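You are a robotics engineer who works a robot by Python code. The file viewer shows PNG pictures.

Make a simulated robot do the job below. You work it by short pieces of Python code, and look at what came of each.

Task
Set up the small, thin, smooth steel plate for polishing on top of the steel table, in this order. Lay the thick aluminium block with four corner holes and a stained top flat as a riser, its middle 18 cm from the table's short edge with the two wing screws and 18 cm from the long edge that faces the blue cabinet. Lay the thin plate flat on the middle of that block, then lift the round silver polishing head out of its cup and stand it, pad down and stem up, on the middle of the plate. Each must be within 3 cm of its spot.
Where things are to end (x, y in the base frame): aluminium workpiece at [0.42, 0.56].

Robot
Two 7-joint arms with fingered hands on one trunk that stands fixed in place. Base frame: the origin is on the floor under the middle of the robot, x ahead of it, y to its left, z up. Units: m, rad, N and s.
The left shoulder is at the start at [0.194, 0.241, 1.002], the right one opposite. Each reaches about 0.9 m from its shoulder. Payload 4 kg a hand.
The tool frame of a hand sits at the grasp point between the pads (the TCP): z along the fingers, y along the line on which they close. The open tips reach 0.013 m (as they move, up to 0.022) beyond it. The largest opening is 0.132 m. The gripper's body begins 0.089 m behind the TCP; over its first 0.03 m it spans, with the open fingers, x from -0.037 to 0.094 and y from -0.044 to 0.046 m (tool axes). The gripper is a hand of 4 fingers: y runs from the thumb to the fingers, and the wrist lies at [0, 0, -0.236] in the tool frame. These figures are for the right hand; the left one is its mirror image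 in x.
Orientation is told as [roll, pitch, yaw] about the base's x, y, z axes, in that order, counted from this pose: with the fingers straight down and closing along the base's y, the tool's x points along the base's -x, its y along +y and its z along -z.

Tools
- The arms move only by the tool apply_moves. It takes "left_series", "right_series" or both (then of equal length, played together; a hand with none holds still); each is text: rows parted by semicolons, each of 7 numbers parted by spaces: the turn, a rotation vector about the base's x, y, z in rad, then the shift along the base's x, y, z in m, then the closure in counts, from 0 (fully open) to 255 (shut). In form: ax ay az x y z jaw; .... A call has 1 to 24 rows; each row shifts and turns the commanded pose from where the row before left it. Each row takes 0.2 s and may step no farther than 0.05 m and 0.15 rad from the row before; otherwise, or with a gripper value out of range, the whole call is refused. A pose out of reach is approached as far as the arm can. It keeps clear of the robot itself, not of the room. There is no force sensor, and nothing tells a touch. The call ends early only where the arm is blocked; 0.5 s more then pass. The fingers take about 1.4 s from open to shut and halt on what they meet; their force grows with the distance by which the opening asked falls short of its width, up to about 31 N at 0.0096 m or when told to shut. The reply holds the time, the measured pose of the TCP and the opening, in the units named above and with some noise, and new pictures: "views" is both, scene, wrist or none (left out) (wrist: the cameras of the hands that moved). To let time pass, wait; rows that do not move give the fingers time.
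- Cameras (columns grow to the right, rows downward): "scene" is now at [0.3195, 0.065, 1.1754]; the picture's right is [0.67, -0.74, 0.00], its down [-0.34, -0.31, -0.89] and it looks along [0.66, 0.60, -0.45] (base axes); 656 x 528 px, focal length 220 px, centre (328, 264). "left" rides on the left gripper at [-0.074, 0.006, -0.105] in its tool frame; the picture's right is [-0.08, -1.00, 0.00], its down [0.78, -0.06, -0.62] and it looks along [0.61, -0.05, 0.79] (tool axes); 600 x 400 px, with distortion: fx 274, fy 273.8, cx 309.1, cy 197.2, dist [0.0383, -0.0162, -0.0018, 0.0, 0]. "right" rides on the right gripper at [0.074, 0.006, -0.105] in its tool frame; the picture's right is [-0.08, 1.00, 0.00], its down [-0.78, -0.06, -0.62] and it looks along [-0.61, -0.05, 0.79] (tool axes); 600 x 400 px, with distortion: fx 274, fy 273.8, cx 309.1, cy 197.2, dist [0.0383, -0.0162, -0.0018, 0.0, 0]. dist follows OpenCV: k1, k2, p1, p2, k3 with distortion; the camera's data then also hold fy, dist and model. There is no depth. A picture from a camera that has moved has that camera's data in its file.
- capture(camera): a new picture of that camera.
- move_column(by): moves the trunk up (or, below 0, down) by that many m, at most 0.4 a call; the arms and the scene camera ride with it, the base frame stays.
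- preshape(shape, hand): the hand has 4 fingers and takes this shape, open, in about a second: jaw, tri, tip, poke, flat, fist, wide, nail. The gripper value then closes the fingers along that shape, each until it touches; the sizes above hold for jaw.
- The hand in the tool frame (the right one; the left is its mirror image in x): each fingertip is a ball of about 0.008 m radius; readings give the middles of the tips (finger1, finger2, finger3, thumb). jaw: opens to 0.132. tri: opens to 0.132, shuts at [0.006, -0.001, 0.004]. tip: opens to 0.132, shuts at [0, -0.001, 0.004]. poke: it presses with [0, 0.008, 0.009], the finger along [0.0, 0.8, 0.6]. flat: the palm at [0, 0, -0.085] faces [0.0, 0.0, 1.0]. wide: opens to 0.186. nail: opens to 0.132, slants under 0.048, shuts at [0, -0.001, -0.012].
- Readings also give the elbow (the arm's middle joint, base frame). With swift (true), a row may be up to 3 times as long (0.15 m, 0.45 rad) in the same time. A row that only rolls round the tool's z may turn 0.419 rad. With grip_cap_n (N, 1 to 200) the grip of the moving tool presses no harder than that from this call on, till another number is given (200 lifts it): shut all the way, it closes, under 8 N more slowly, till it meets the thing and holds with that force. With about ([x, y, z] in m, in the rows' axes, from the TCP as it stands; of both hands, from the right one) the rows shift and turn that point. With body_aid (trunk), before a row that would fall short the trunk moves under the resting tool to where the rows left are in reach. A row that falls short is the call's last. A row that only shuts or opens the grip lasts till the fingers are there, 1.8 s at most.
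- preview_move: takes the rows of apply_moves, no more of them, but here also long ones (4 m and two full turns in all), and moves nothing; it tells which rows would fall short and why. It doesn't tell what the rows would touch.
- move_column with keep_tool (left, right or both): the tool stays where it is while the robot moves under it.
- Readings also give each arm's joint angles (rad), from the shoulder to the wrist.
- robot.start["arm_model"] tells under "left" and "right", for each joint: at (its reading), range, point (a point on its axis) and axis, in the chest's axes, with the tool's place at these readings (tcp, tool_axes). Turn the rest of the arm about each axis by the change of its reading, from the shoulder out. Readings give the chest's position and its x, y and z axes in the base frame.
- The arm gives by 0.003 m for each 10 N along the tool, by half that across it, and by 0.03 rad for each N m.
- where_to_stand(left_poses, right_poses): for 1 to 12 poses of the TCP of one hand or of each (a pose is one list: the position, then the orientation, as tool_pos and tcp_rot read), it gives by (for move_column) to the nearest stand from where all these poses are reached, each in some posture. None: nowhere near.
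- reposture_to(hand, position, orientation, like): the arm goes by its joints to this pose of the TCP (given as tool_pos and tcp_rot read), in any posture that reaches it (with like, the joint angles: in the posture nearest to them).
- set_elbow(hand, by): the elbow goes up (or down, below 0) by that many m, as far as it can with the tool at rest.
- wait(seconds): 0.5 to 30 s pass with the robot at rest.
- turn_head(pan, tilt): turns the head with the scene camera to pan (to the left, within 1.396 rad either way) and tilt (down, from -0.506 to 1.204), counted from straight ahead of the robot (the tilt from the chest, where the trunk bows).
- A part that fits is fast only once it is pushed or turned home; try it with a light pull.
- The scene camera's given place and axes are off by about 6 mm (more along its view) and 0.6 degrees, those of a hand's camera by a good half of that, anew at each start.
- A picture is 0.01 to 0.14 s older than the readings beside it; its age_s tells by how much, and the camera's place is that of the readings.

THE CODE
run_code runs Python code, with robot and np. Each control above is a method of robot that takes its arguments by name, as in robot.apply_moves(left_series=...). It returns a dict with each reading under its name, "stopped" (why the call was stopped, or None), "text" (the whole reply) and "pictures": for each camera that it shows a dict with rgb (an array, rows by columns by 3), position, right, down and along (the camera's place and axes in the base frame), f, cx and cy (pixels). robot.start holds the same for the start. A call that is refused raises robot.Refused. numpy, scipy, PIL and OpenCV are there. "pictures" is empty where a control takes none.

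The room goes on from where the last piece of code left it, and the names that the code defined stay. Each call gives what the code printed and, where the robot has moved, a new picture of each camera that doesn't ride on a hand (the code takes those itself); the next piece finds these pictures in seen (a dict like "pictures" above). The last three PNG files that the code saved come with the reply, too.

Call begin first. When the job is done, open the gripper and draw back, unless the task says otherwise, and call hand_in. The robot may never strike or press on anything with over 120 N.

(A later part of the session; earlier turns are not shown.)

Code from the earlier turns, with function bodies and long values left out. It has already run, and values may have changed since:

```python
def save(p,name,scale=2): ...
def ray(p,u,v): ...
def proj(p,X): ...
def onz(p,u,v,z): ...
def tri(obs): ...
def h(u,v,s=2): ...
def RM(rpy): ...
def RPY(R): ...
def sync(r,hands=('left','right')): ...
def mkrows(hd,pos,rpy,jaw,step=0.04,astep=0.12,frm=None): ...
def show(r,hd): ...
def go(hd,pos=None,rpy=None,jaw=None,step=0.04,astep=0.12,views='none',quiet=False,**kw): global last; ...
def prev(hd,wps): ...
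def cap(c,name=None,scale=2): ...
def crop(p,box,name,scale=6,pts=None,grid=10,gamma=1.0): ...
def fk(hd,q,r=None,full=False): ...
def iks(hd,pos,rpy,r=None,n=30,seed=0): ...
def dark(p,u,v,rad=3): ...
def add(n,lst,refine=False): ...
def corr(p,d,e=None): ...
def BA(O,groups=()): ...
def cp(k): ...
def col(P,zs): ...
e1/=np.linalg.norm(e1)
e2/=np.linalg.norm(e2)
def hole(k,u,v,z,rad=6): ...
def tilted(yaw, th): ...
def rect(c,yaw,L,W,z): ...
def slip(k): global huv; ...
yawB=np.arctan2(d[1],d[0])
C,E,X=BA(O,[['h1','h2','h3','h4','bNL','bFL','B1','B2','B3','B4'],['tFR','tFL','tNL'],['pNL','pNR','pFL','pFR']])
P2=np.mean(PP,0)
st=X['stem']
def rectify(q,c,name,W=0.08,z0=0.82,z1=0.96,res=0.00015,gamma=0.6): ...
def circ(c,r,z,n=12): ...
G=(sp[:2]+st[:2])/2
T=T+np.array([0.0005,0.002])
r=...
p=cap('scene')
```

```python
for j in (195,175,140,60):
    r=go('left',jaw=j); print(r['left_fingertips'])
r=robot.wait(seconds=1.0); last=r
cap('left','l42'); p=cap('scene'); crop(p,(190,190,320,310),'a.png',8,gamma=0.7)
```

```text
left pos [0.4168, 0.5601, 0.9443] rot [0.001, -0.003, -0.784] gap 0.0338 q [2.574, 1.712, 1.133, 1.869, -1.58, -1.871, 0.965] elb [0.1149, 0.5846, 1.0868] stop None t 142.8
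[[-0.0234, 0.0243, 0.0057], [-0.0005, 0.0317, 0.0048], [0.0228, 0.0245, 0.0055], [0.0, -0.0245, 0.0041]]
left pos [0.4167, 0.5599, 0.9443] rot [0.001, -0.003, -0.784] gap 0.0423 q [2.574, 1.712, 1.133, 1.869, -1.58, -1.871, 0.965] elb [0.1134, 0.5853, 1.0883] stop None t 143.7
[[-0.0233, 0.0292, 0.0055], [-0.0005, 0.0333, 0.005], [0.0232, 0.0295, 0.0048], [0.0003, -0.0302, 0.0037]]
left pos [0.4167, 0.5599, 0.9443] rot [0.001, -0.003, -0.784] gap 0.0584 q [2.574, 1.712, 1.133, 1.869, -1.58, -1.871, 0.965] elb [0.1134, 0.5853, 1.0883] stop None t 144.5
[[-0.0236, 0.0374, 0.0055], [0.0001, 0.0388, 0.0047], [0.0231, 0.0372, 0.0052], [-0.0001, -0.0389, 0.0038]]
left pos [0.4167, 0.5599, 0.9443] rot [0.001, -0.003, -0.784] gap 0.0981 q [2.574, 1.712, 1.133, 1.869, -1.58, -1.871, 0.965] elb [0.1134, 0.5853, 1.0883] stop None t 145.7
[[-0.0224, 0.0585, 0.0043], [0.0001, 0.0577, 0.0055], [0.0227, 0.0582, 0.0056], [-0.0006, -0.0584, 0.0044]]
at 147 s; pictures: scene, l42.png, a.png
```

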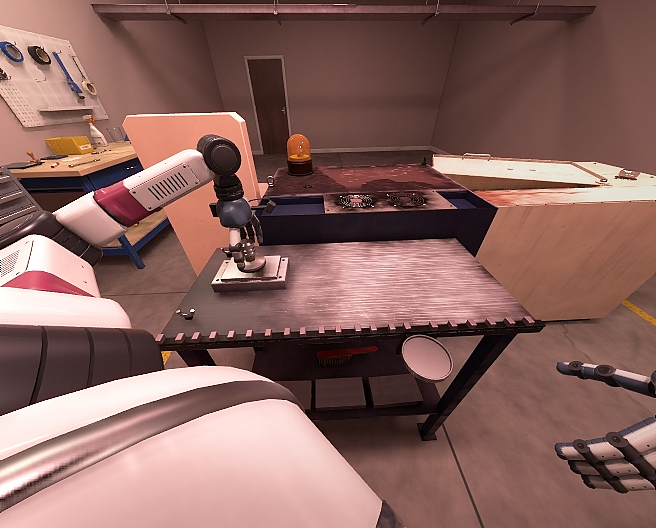

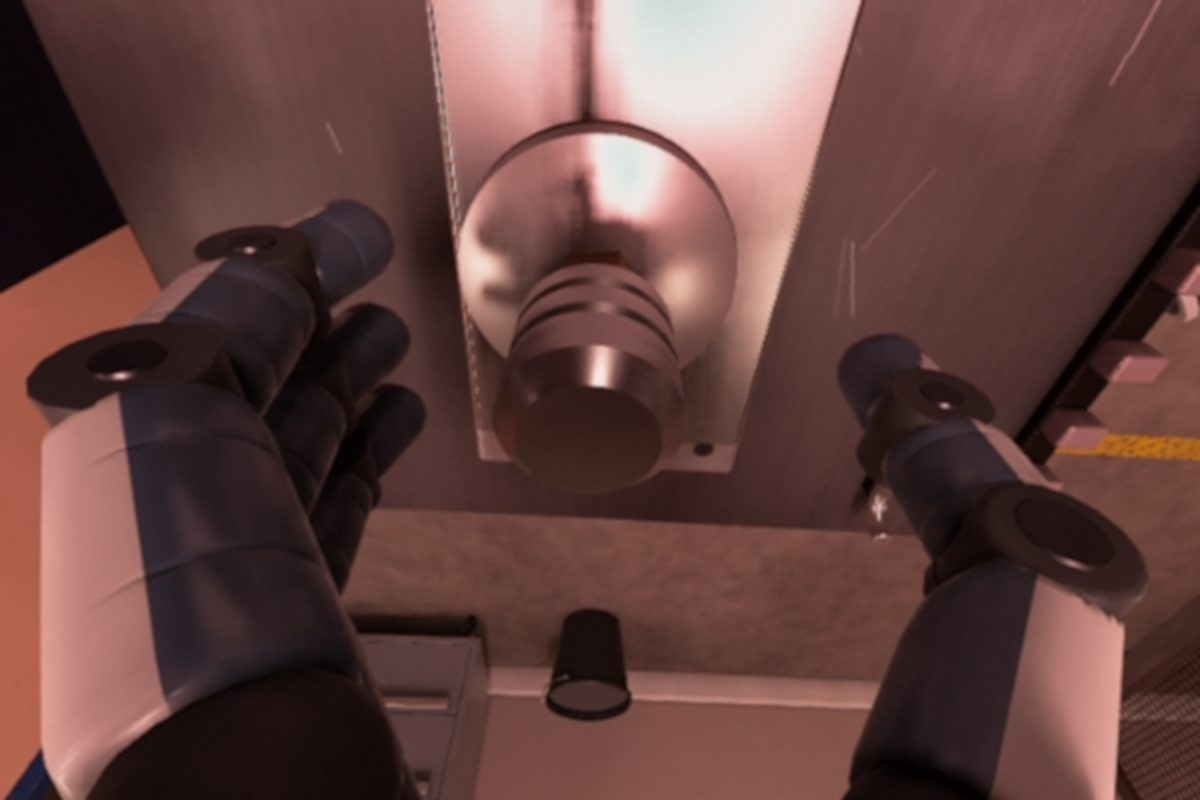

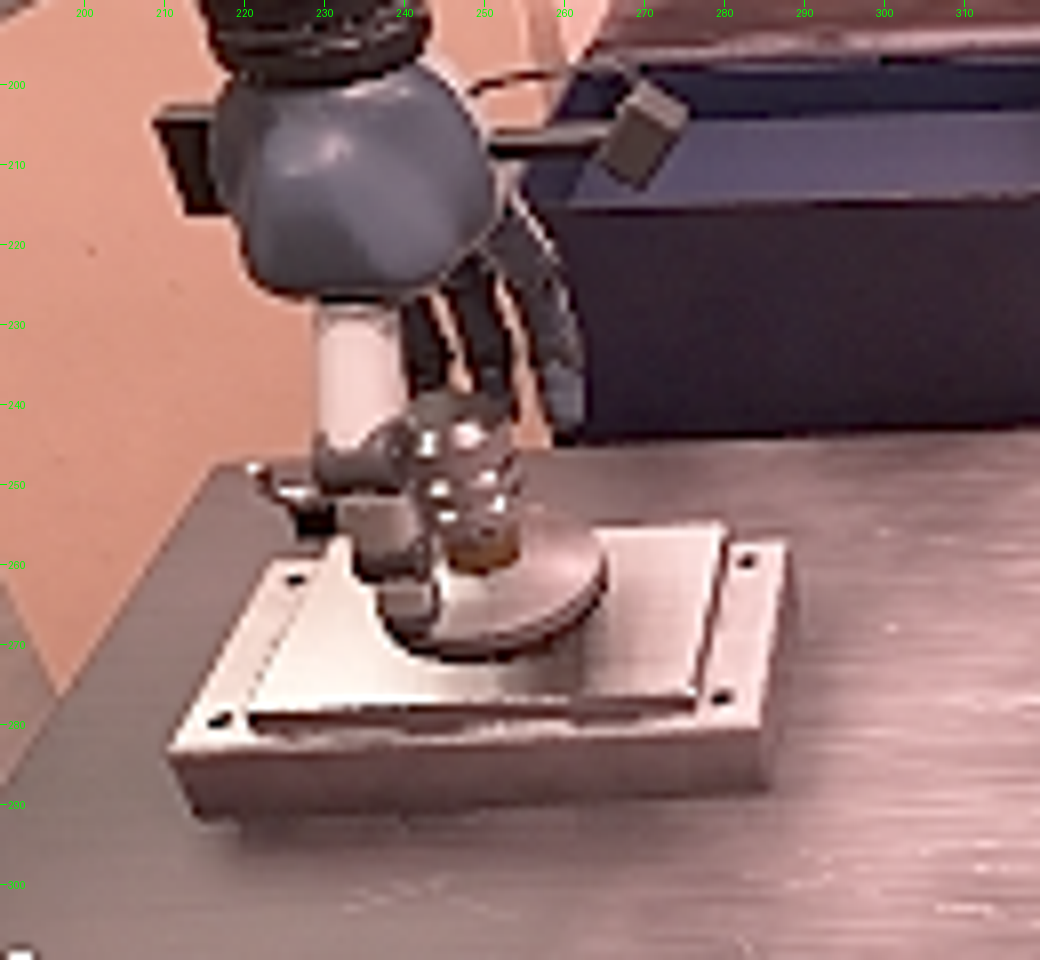

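```python
r=prev('left',[([*T,1.005],None),([0.47,0.51,1.05],None)])
if 'every row' in r['text']:
    go('left',jaw=0)
    go('left',[*T,1.005],None,step=0.012)
    go('left',[0.47,0.51,1.05],None,step=0.02)
    cap('left','l43'); p=cap('scene','s43'); crop(p,(190,210,320,310),'a.png',8,gamma=0.7)
```

```text
every row is in reach
left fingertips at the last pose, as now bent (base frame): [[0.527, 0.534, 1.045], [0.51, 0.55, 1.045], [0.494, 0.566, 1.044], [0.428, 0.467, 1.046]]
left pos [0.4167, 0.5599, 0.9443] rot [0.001, -0.003, -0.784] gap 0.1321 q [2.574, 1.712, 1.133, 1.869, -1.58, -1.871, 0.965] elb [0.1134, 0.5853, 1.0883] stop None t 147.5
left pos [0.4167, 0.5602, 1.0063] rot [0.001, -0.003, -0.784] gap 0.1321 q [2.641, 1.646, 1.22, 1.815, -1.515, -2.011, 0.979] elb [0.1296, 0.5859, 1.1063] stop None t 149.1
left pos [0.4696, 0.5102, 1.0509] rot [0.001, -0.001, -0.784] gap 0.1321 q [2.632, 1.412, 1.208, 1.728, -1.382, -1.962, 1.117] elb [0.187, 0.5778, 1.1621] stop None t 150.5
at 151 s; pictures: scene, l43.png, s43.png, a.png
```

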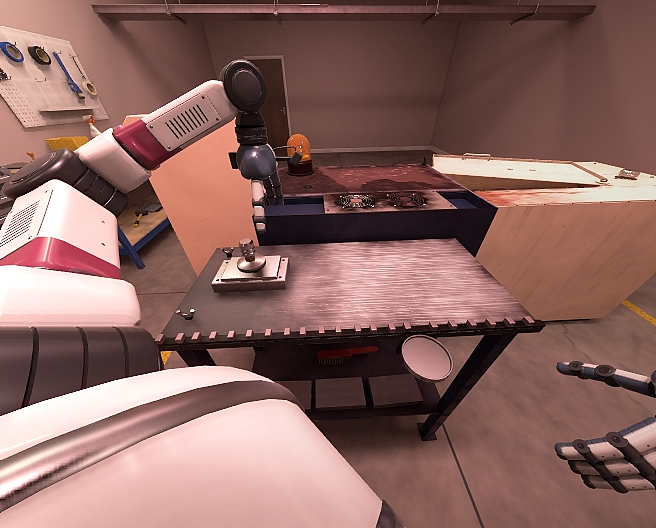

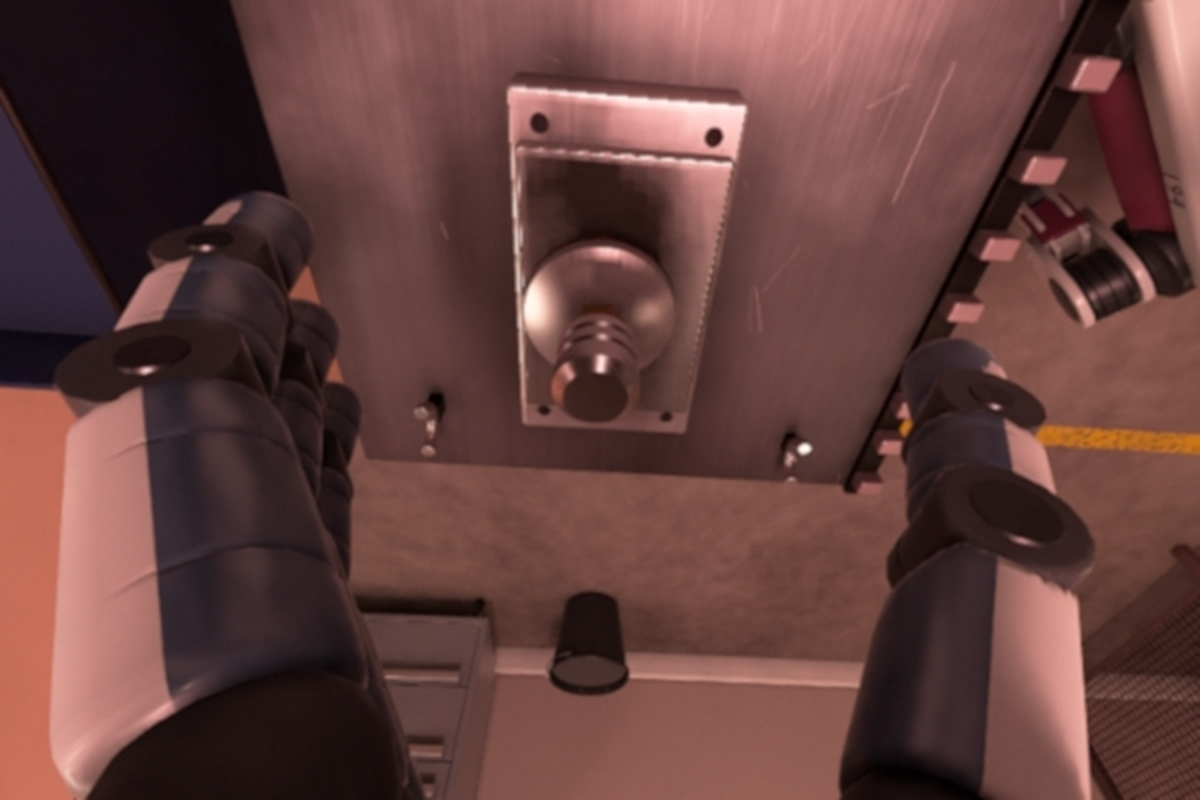

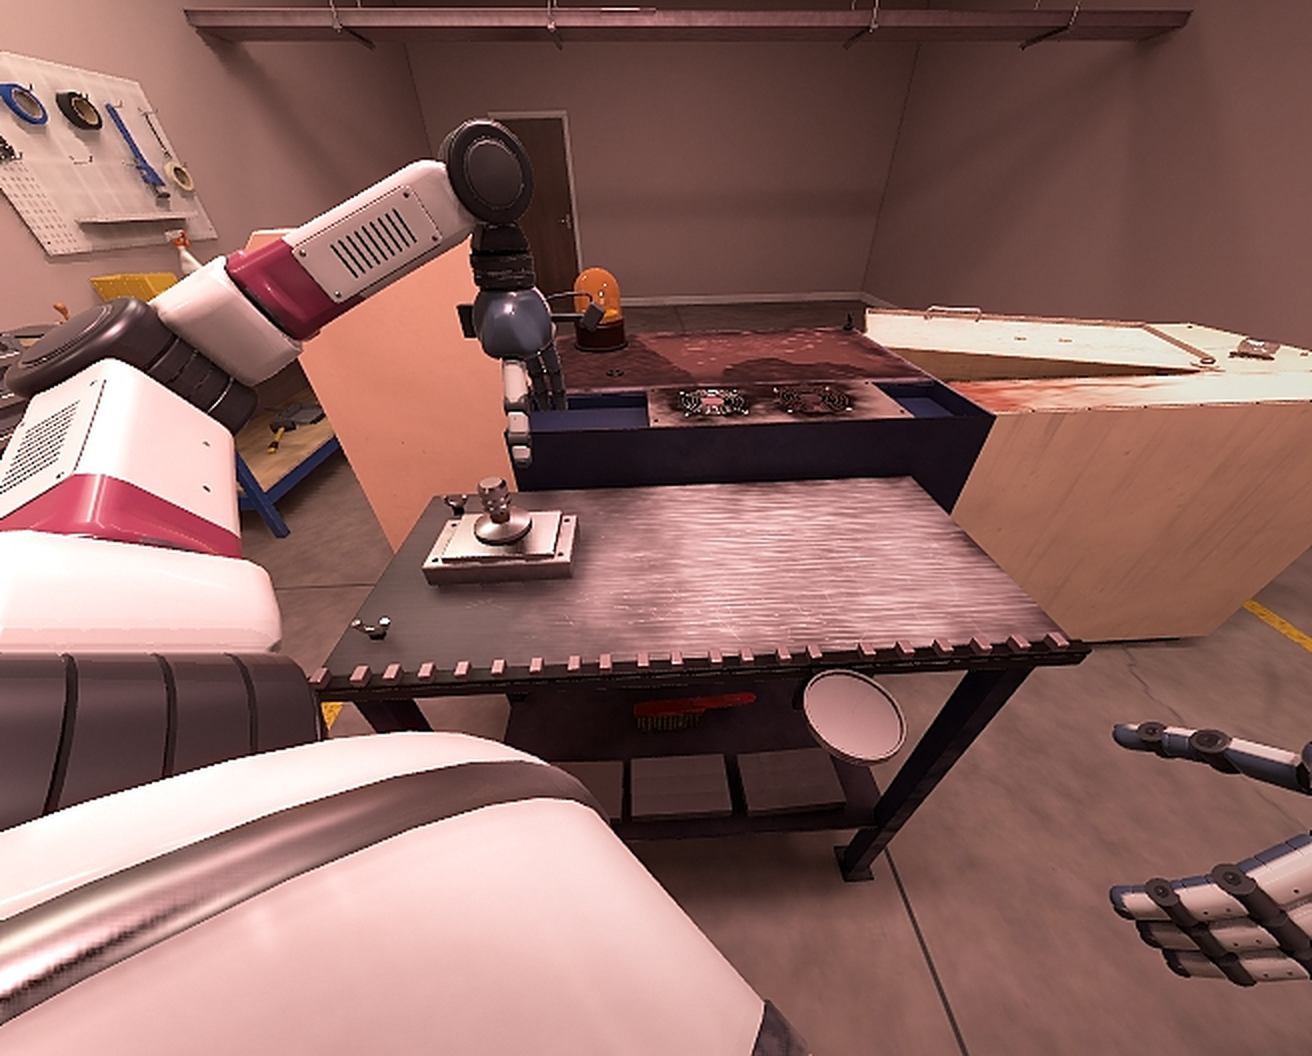

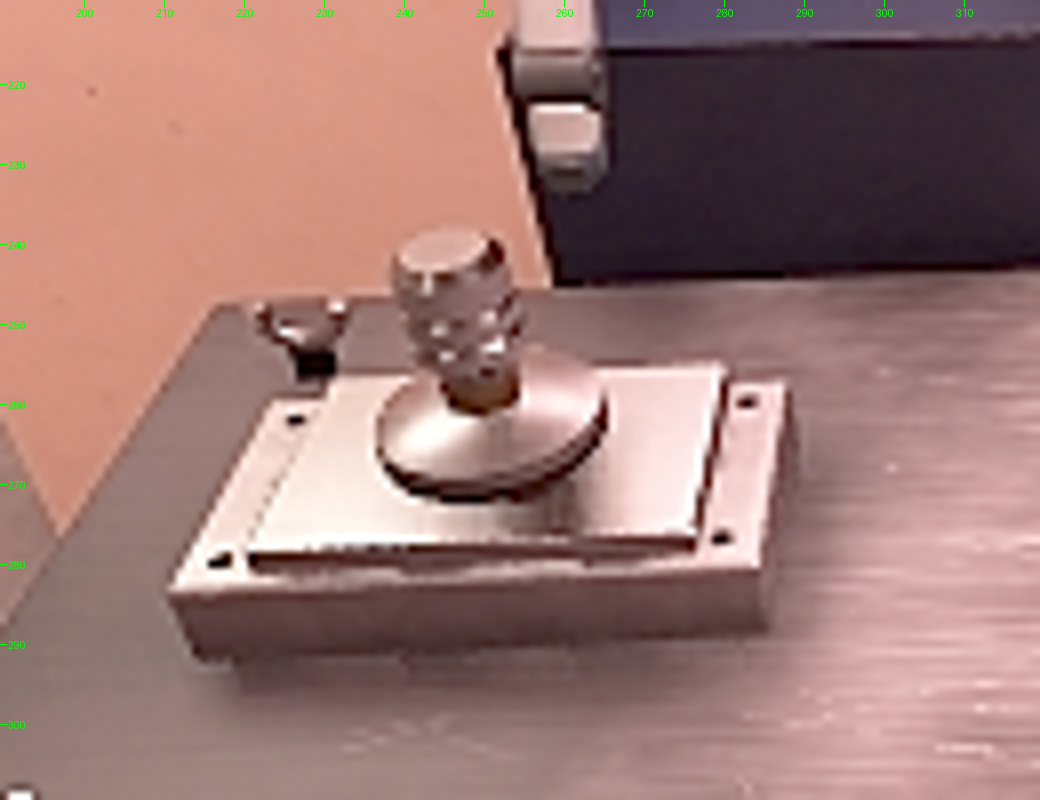

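```python
q=cp('l43')
H=np.mean([hole('l43',u,v,.8836,7) for u,v in[(540,122),(714,136),(544,410),(667,416)]],0)
PP=np.mean([onz(q,*h(u,v),0.893) for u,v in[(517,149),(733,165)]],0)-0.0735*np.array([np.cos(yawB),np.sin(yawB),0])
S,e=tri([(cp('l43'),*h(595,397)),(cp('l42'),*h(589,439)),(cp('s43'),244.7,241.0)])
print('block',H,'plate',PP,'stem top',S,e)
print('edges',(H-X['tFL'])@e1,(H-X['tFL'])@e2,'plate-block',np.linalg.norm((PP-H)[:2]),'head-plate',np.linalg.norm((S-PP)[:2]))
go('left',[0.56,0.36,1.10],None,step=0.03)
go('right',[0.50,-0.20,1.05],[0,-0.2,1.0])
r=robot.wait(seconds=3); last=r
p=cap('scene','s44'); crop(p,(190,210,320,310),'a.png',8,gamma=0.7); cap('left','l44')
```

```text
block [0.4203 0.5598 0.8836] plate [0.4199 0.5595 0.893 ] stem top [0.4241 0.5668 0.9739] [0.0011, 0.0005, 0.0007]
edges 0.1766916269945523 0.18024840786019208 plate-block 0.0005110272553042605 head-plate 0.00837907845108949
left pos [0.5589, 0.3598, 1.1007] rot [0.001, -0.001, -0.784] gap 0.1321 q [2.545, 0.969, 1.26, 1.585, -1.183, -1.838, 1.393] elb [0.2937, 0.5105, 1.2402] stop None t 152.4
right pos [0.4998, -0.1979, 1.0501] rot [0.004, -0.203, 0.994] gap 0.1317 q [2.546, 0.942, 1.286, 2.054, -1.1, -1.442, -1.494] elb [0.2978, -0.5027, 1.2456] stop None t 154.2
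at 157 s; pictures: scene, s44.png, a.png, l44.png
```

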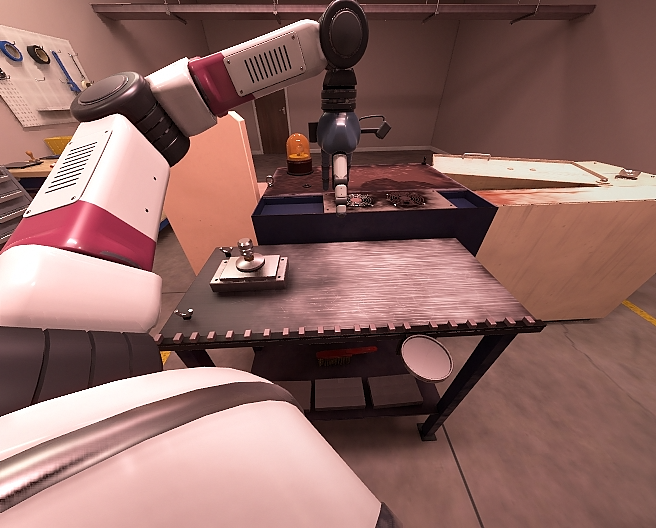

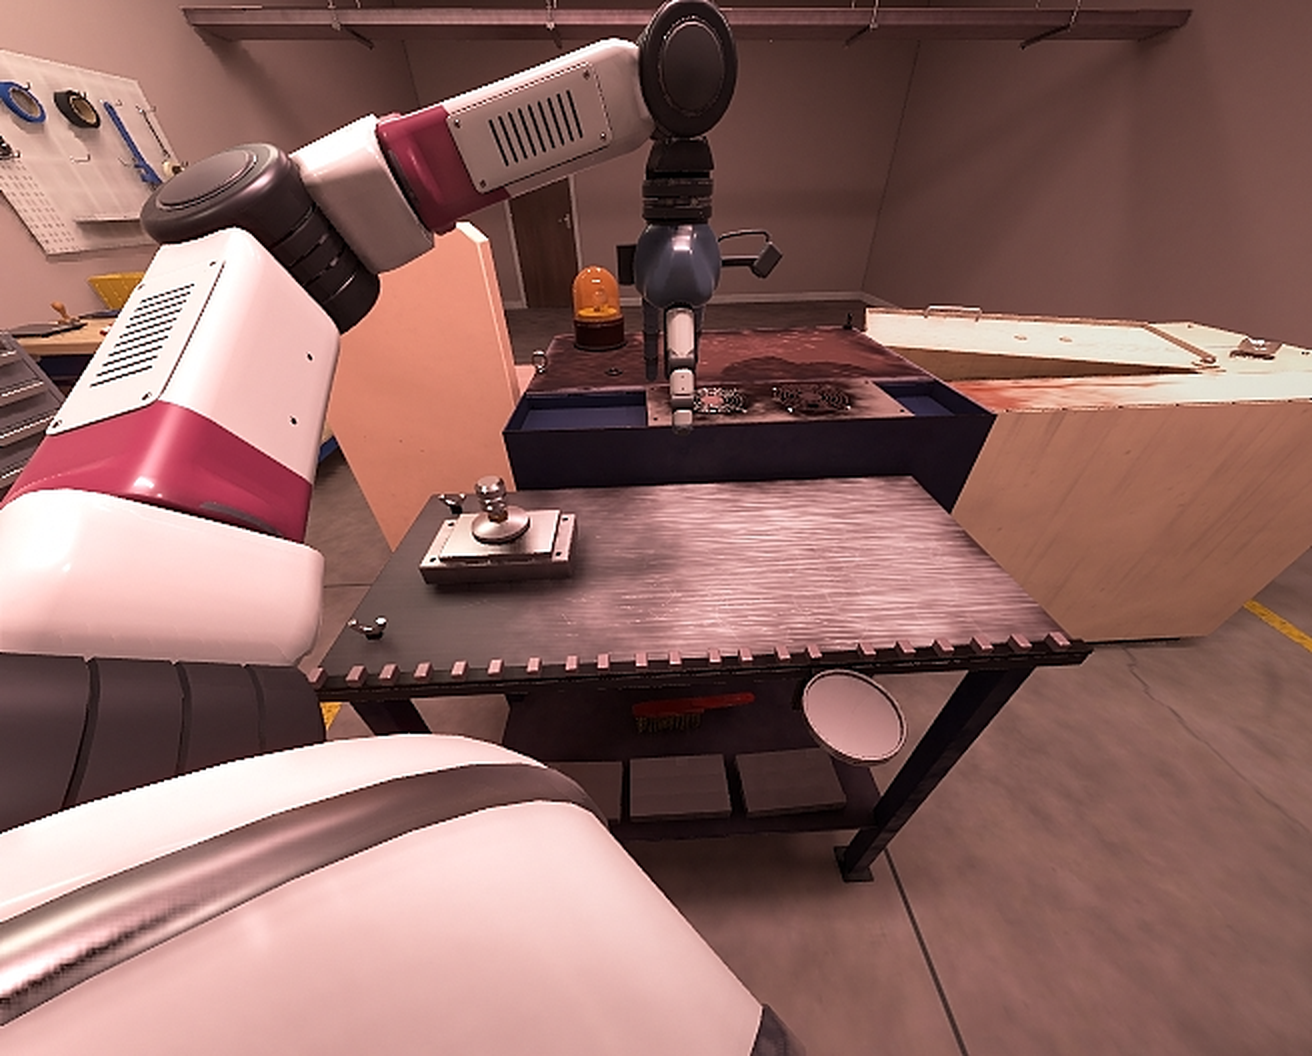

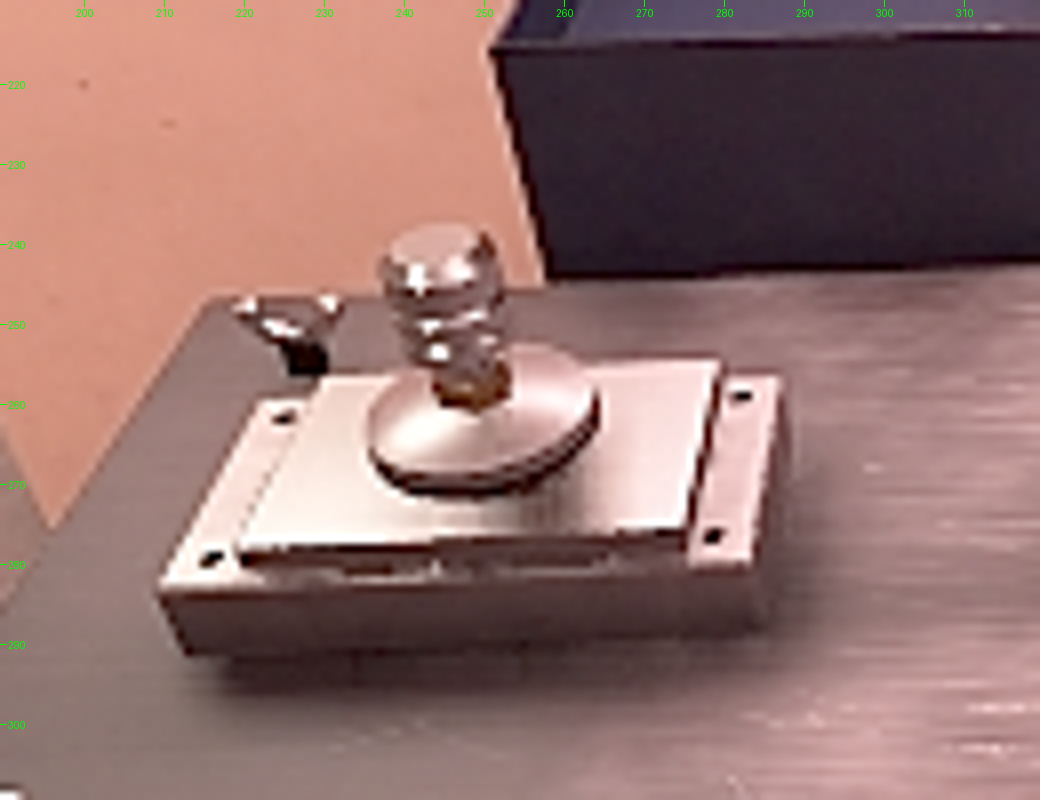

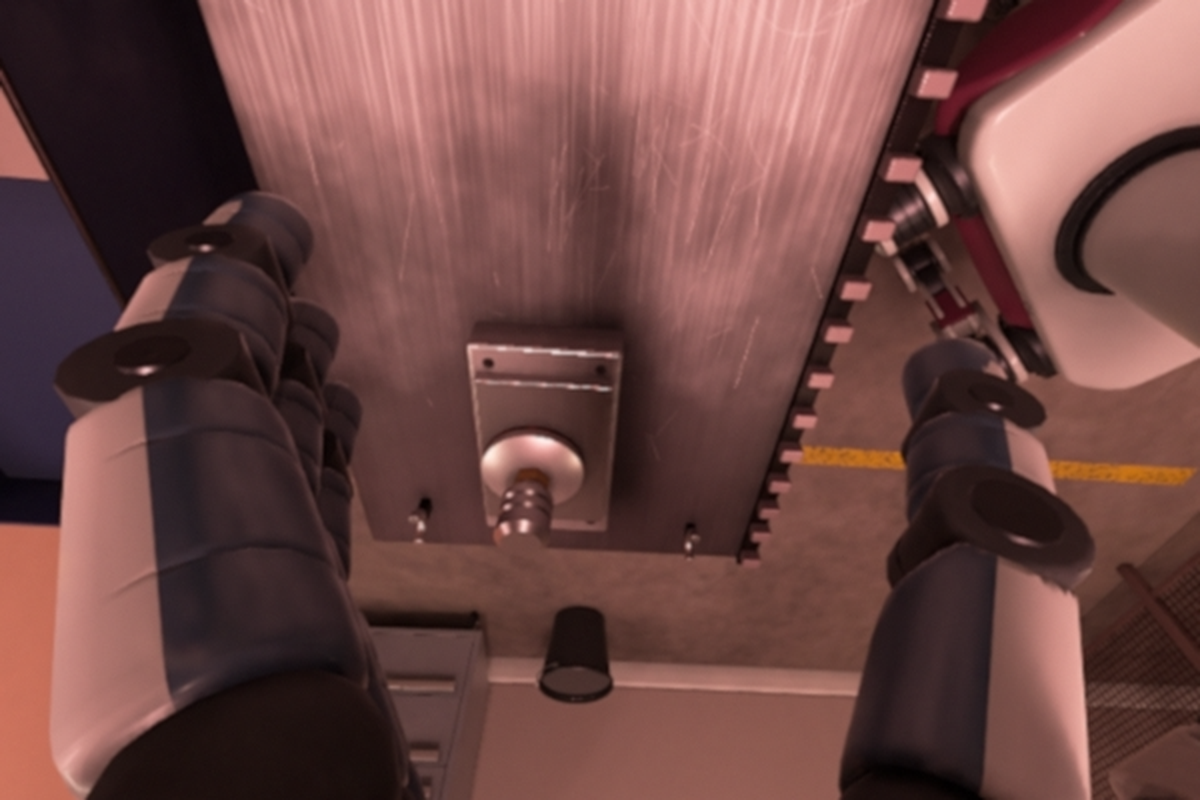

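Request:
hand_in()

```text
Handed in.
```

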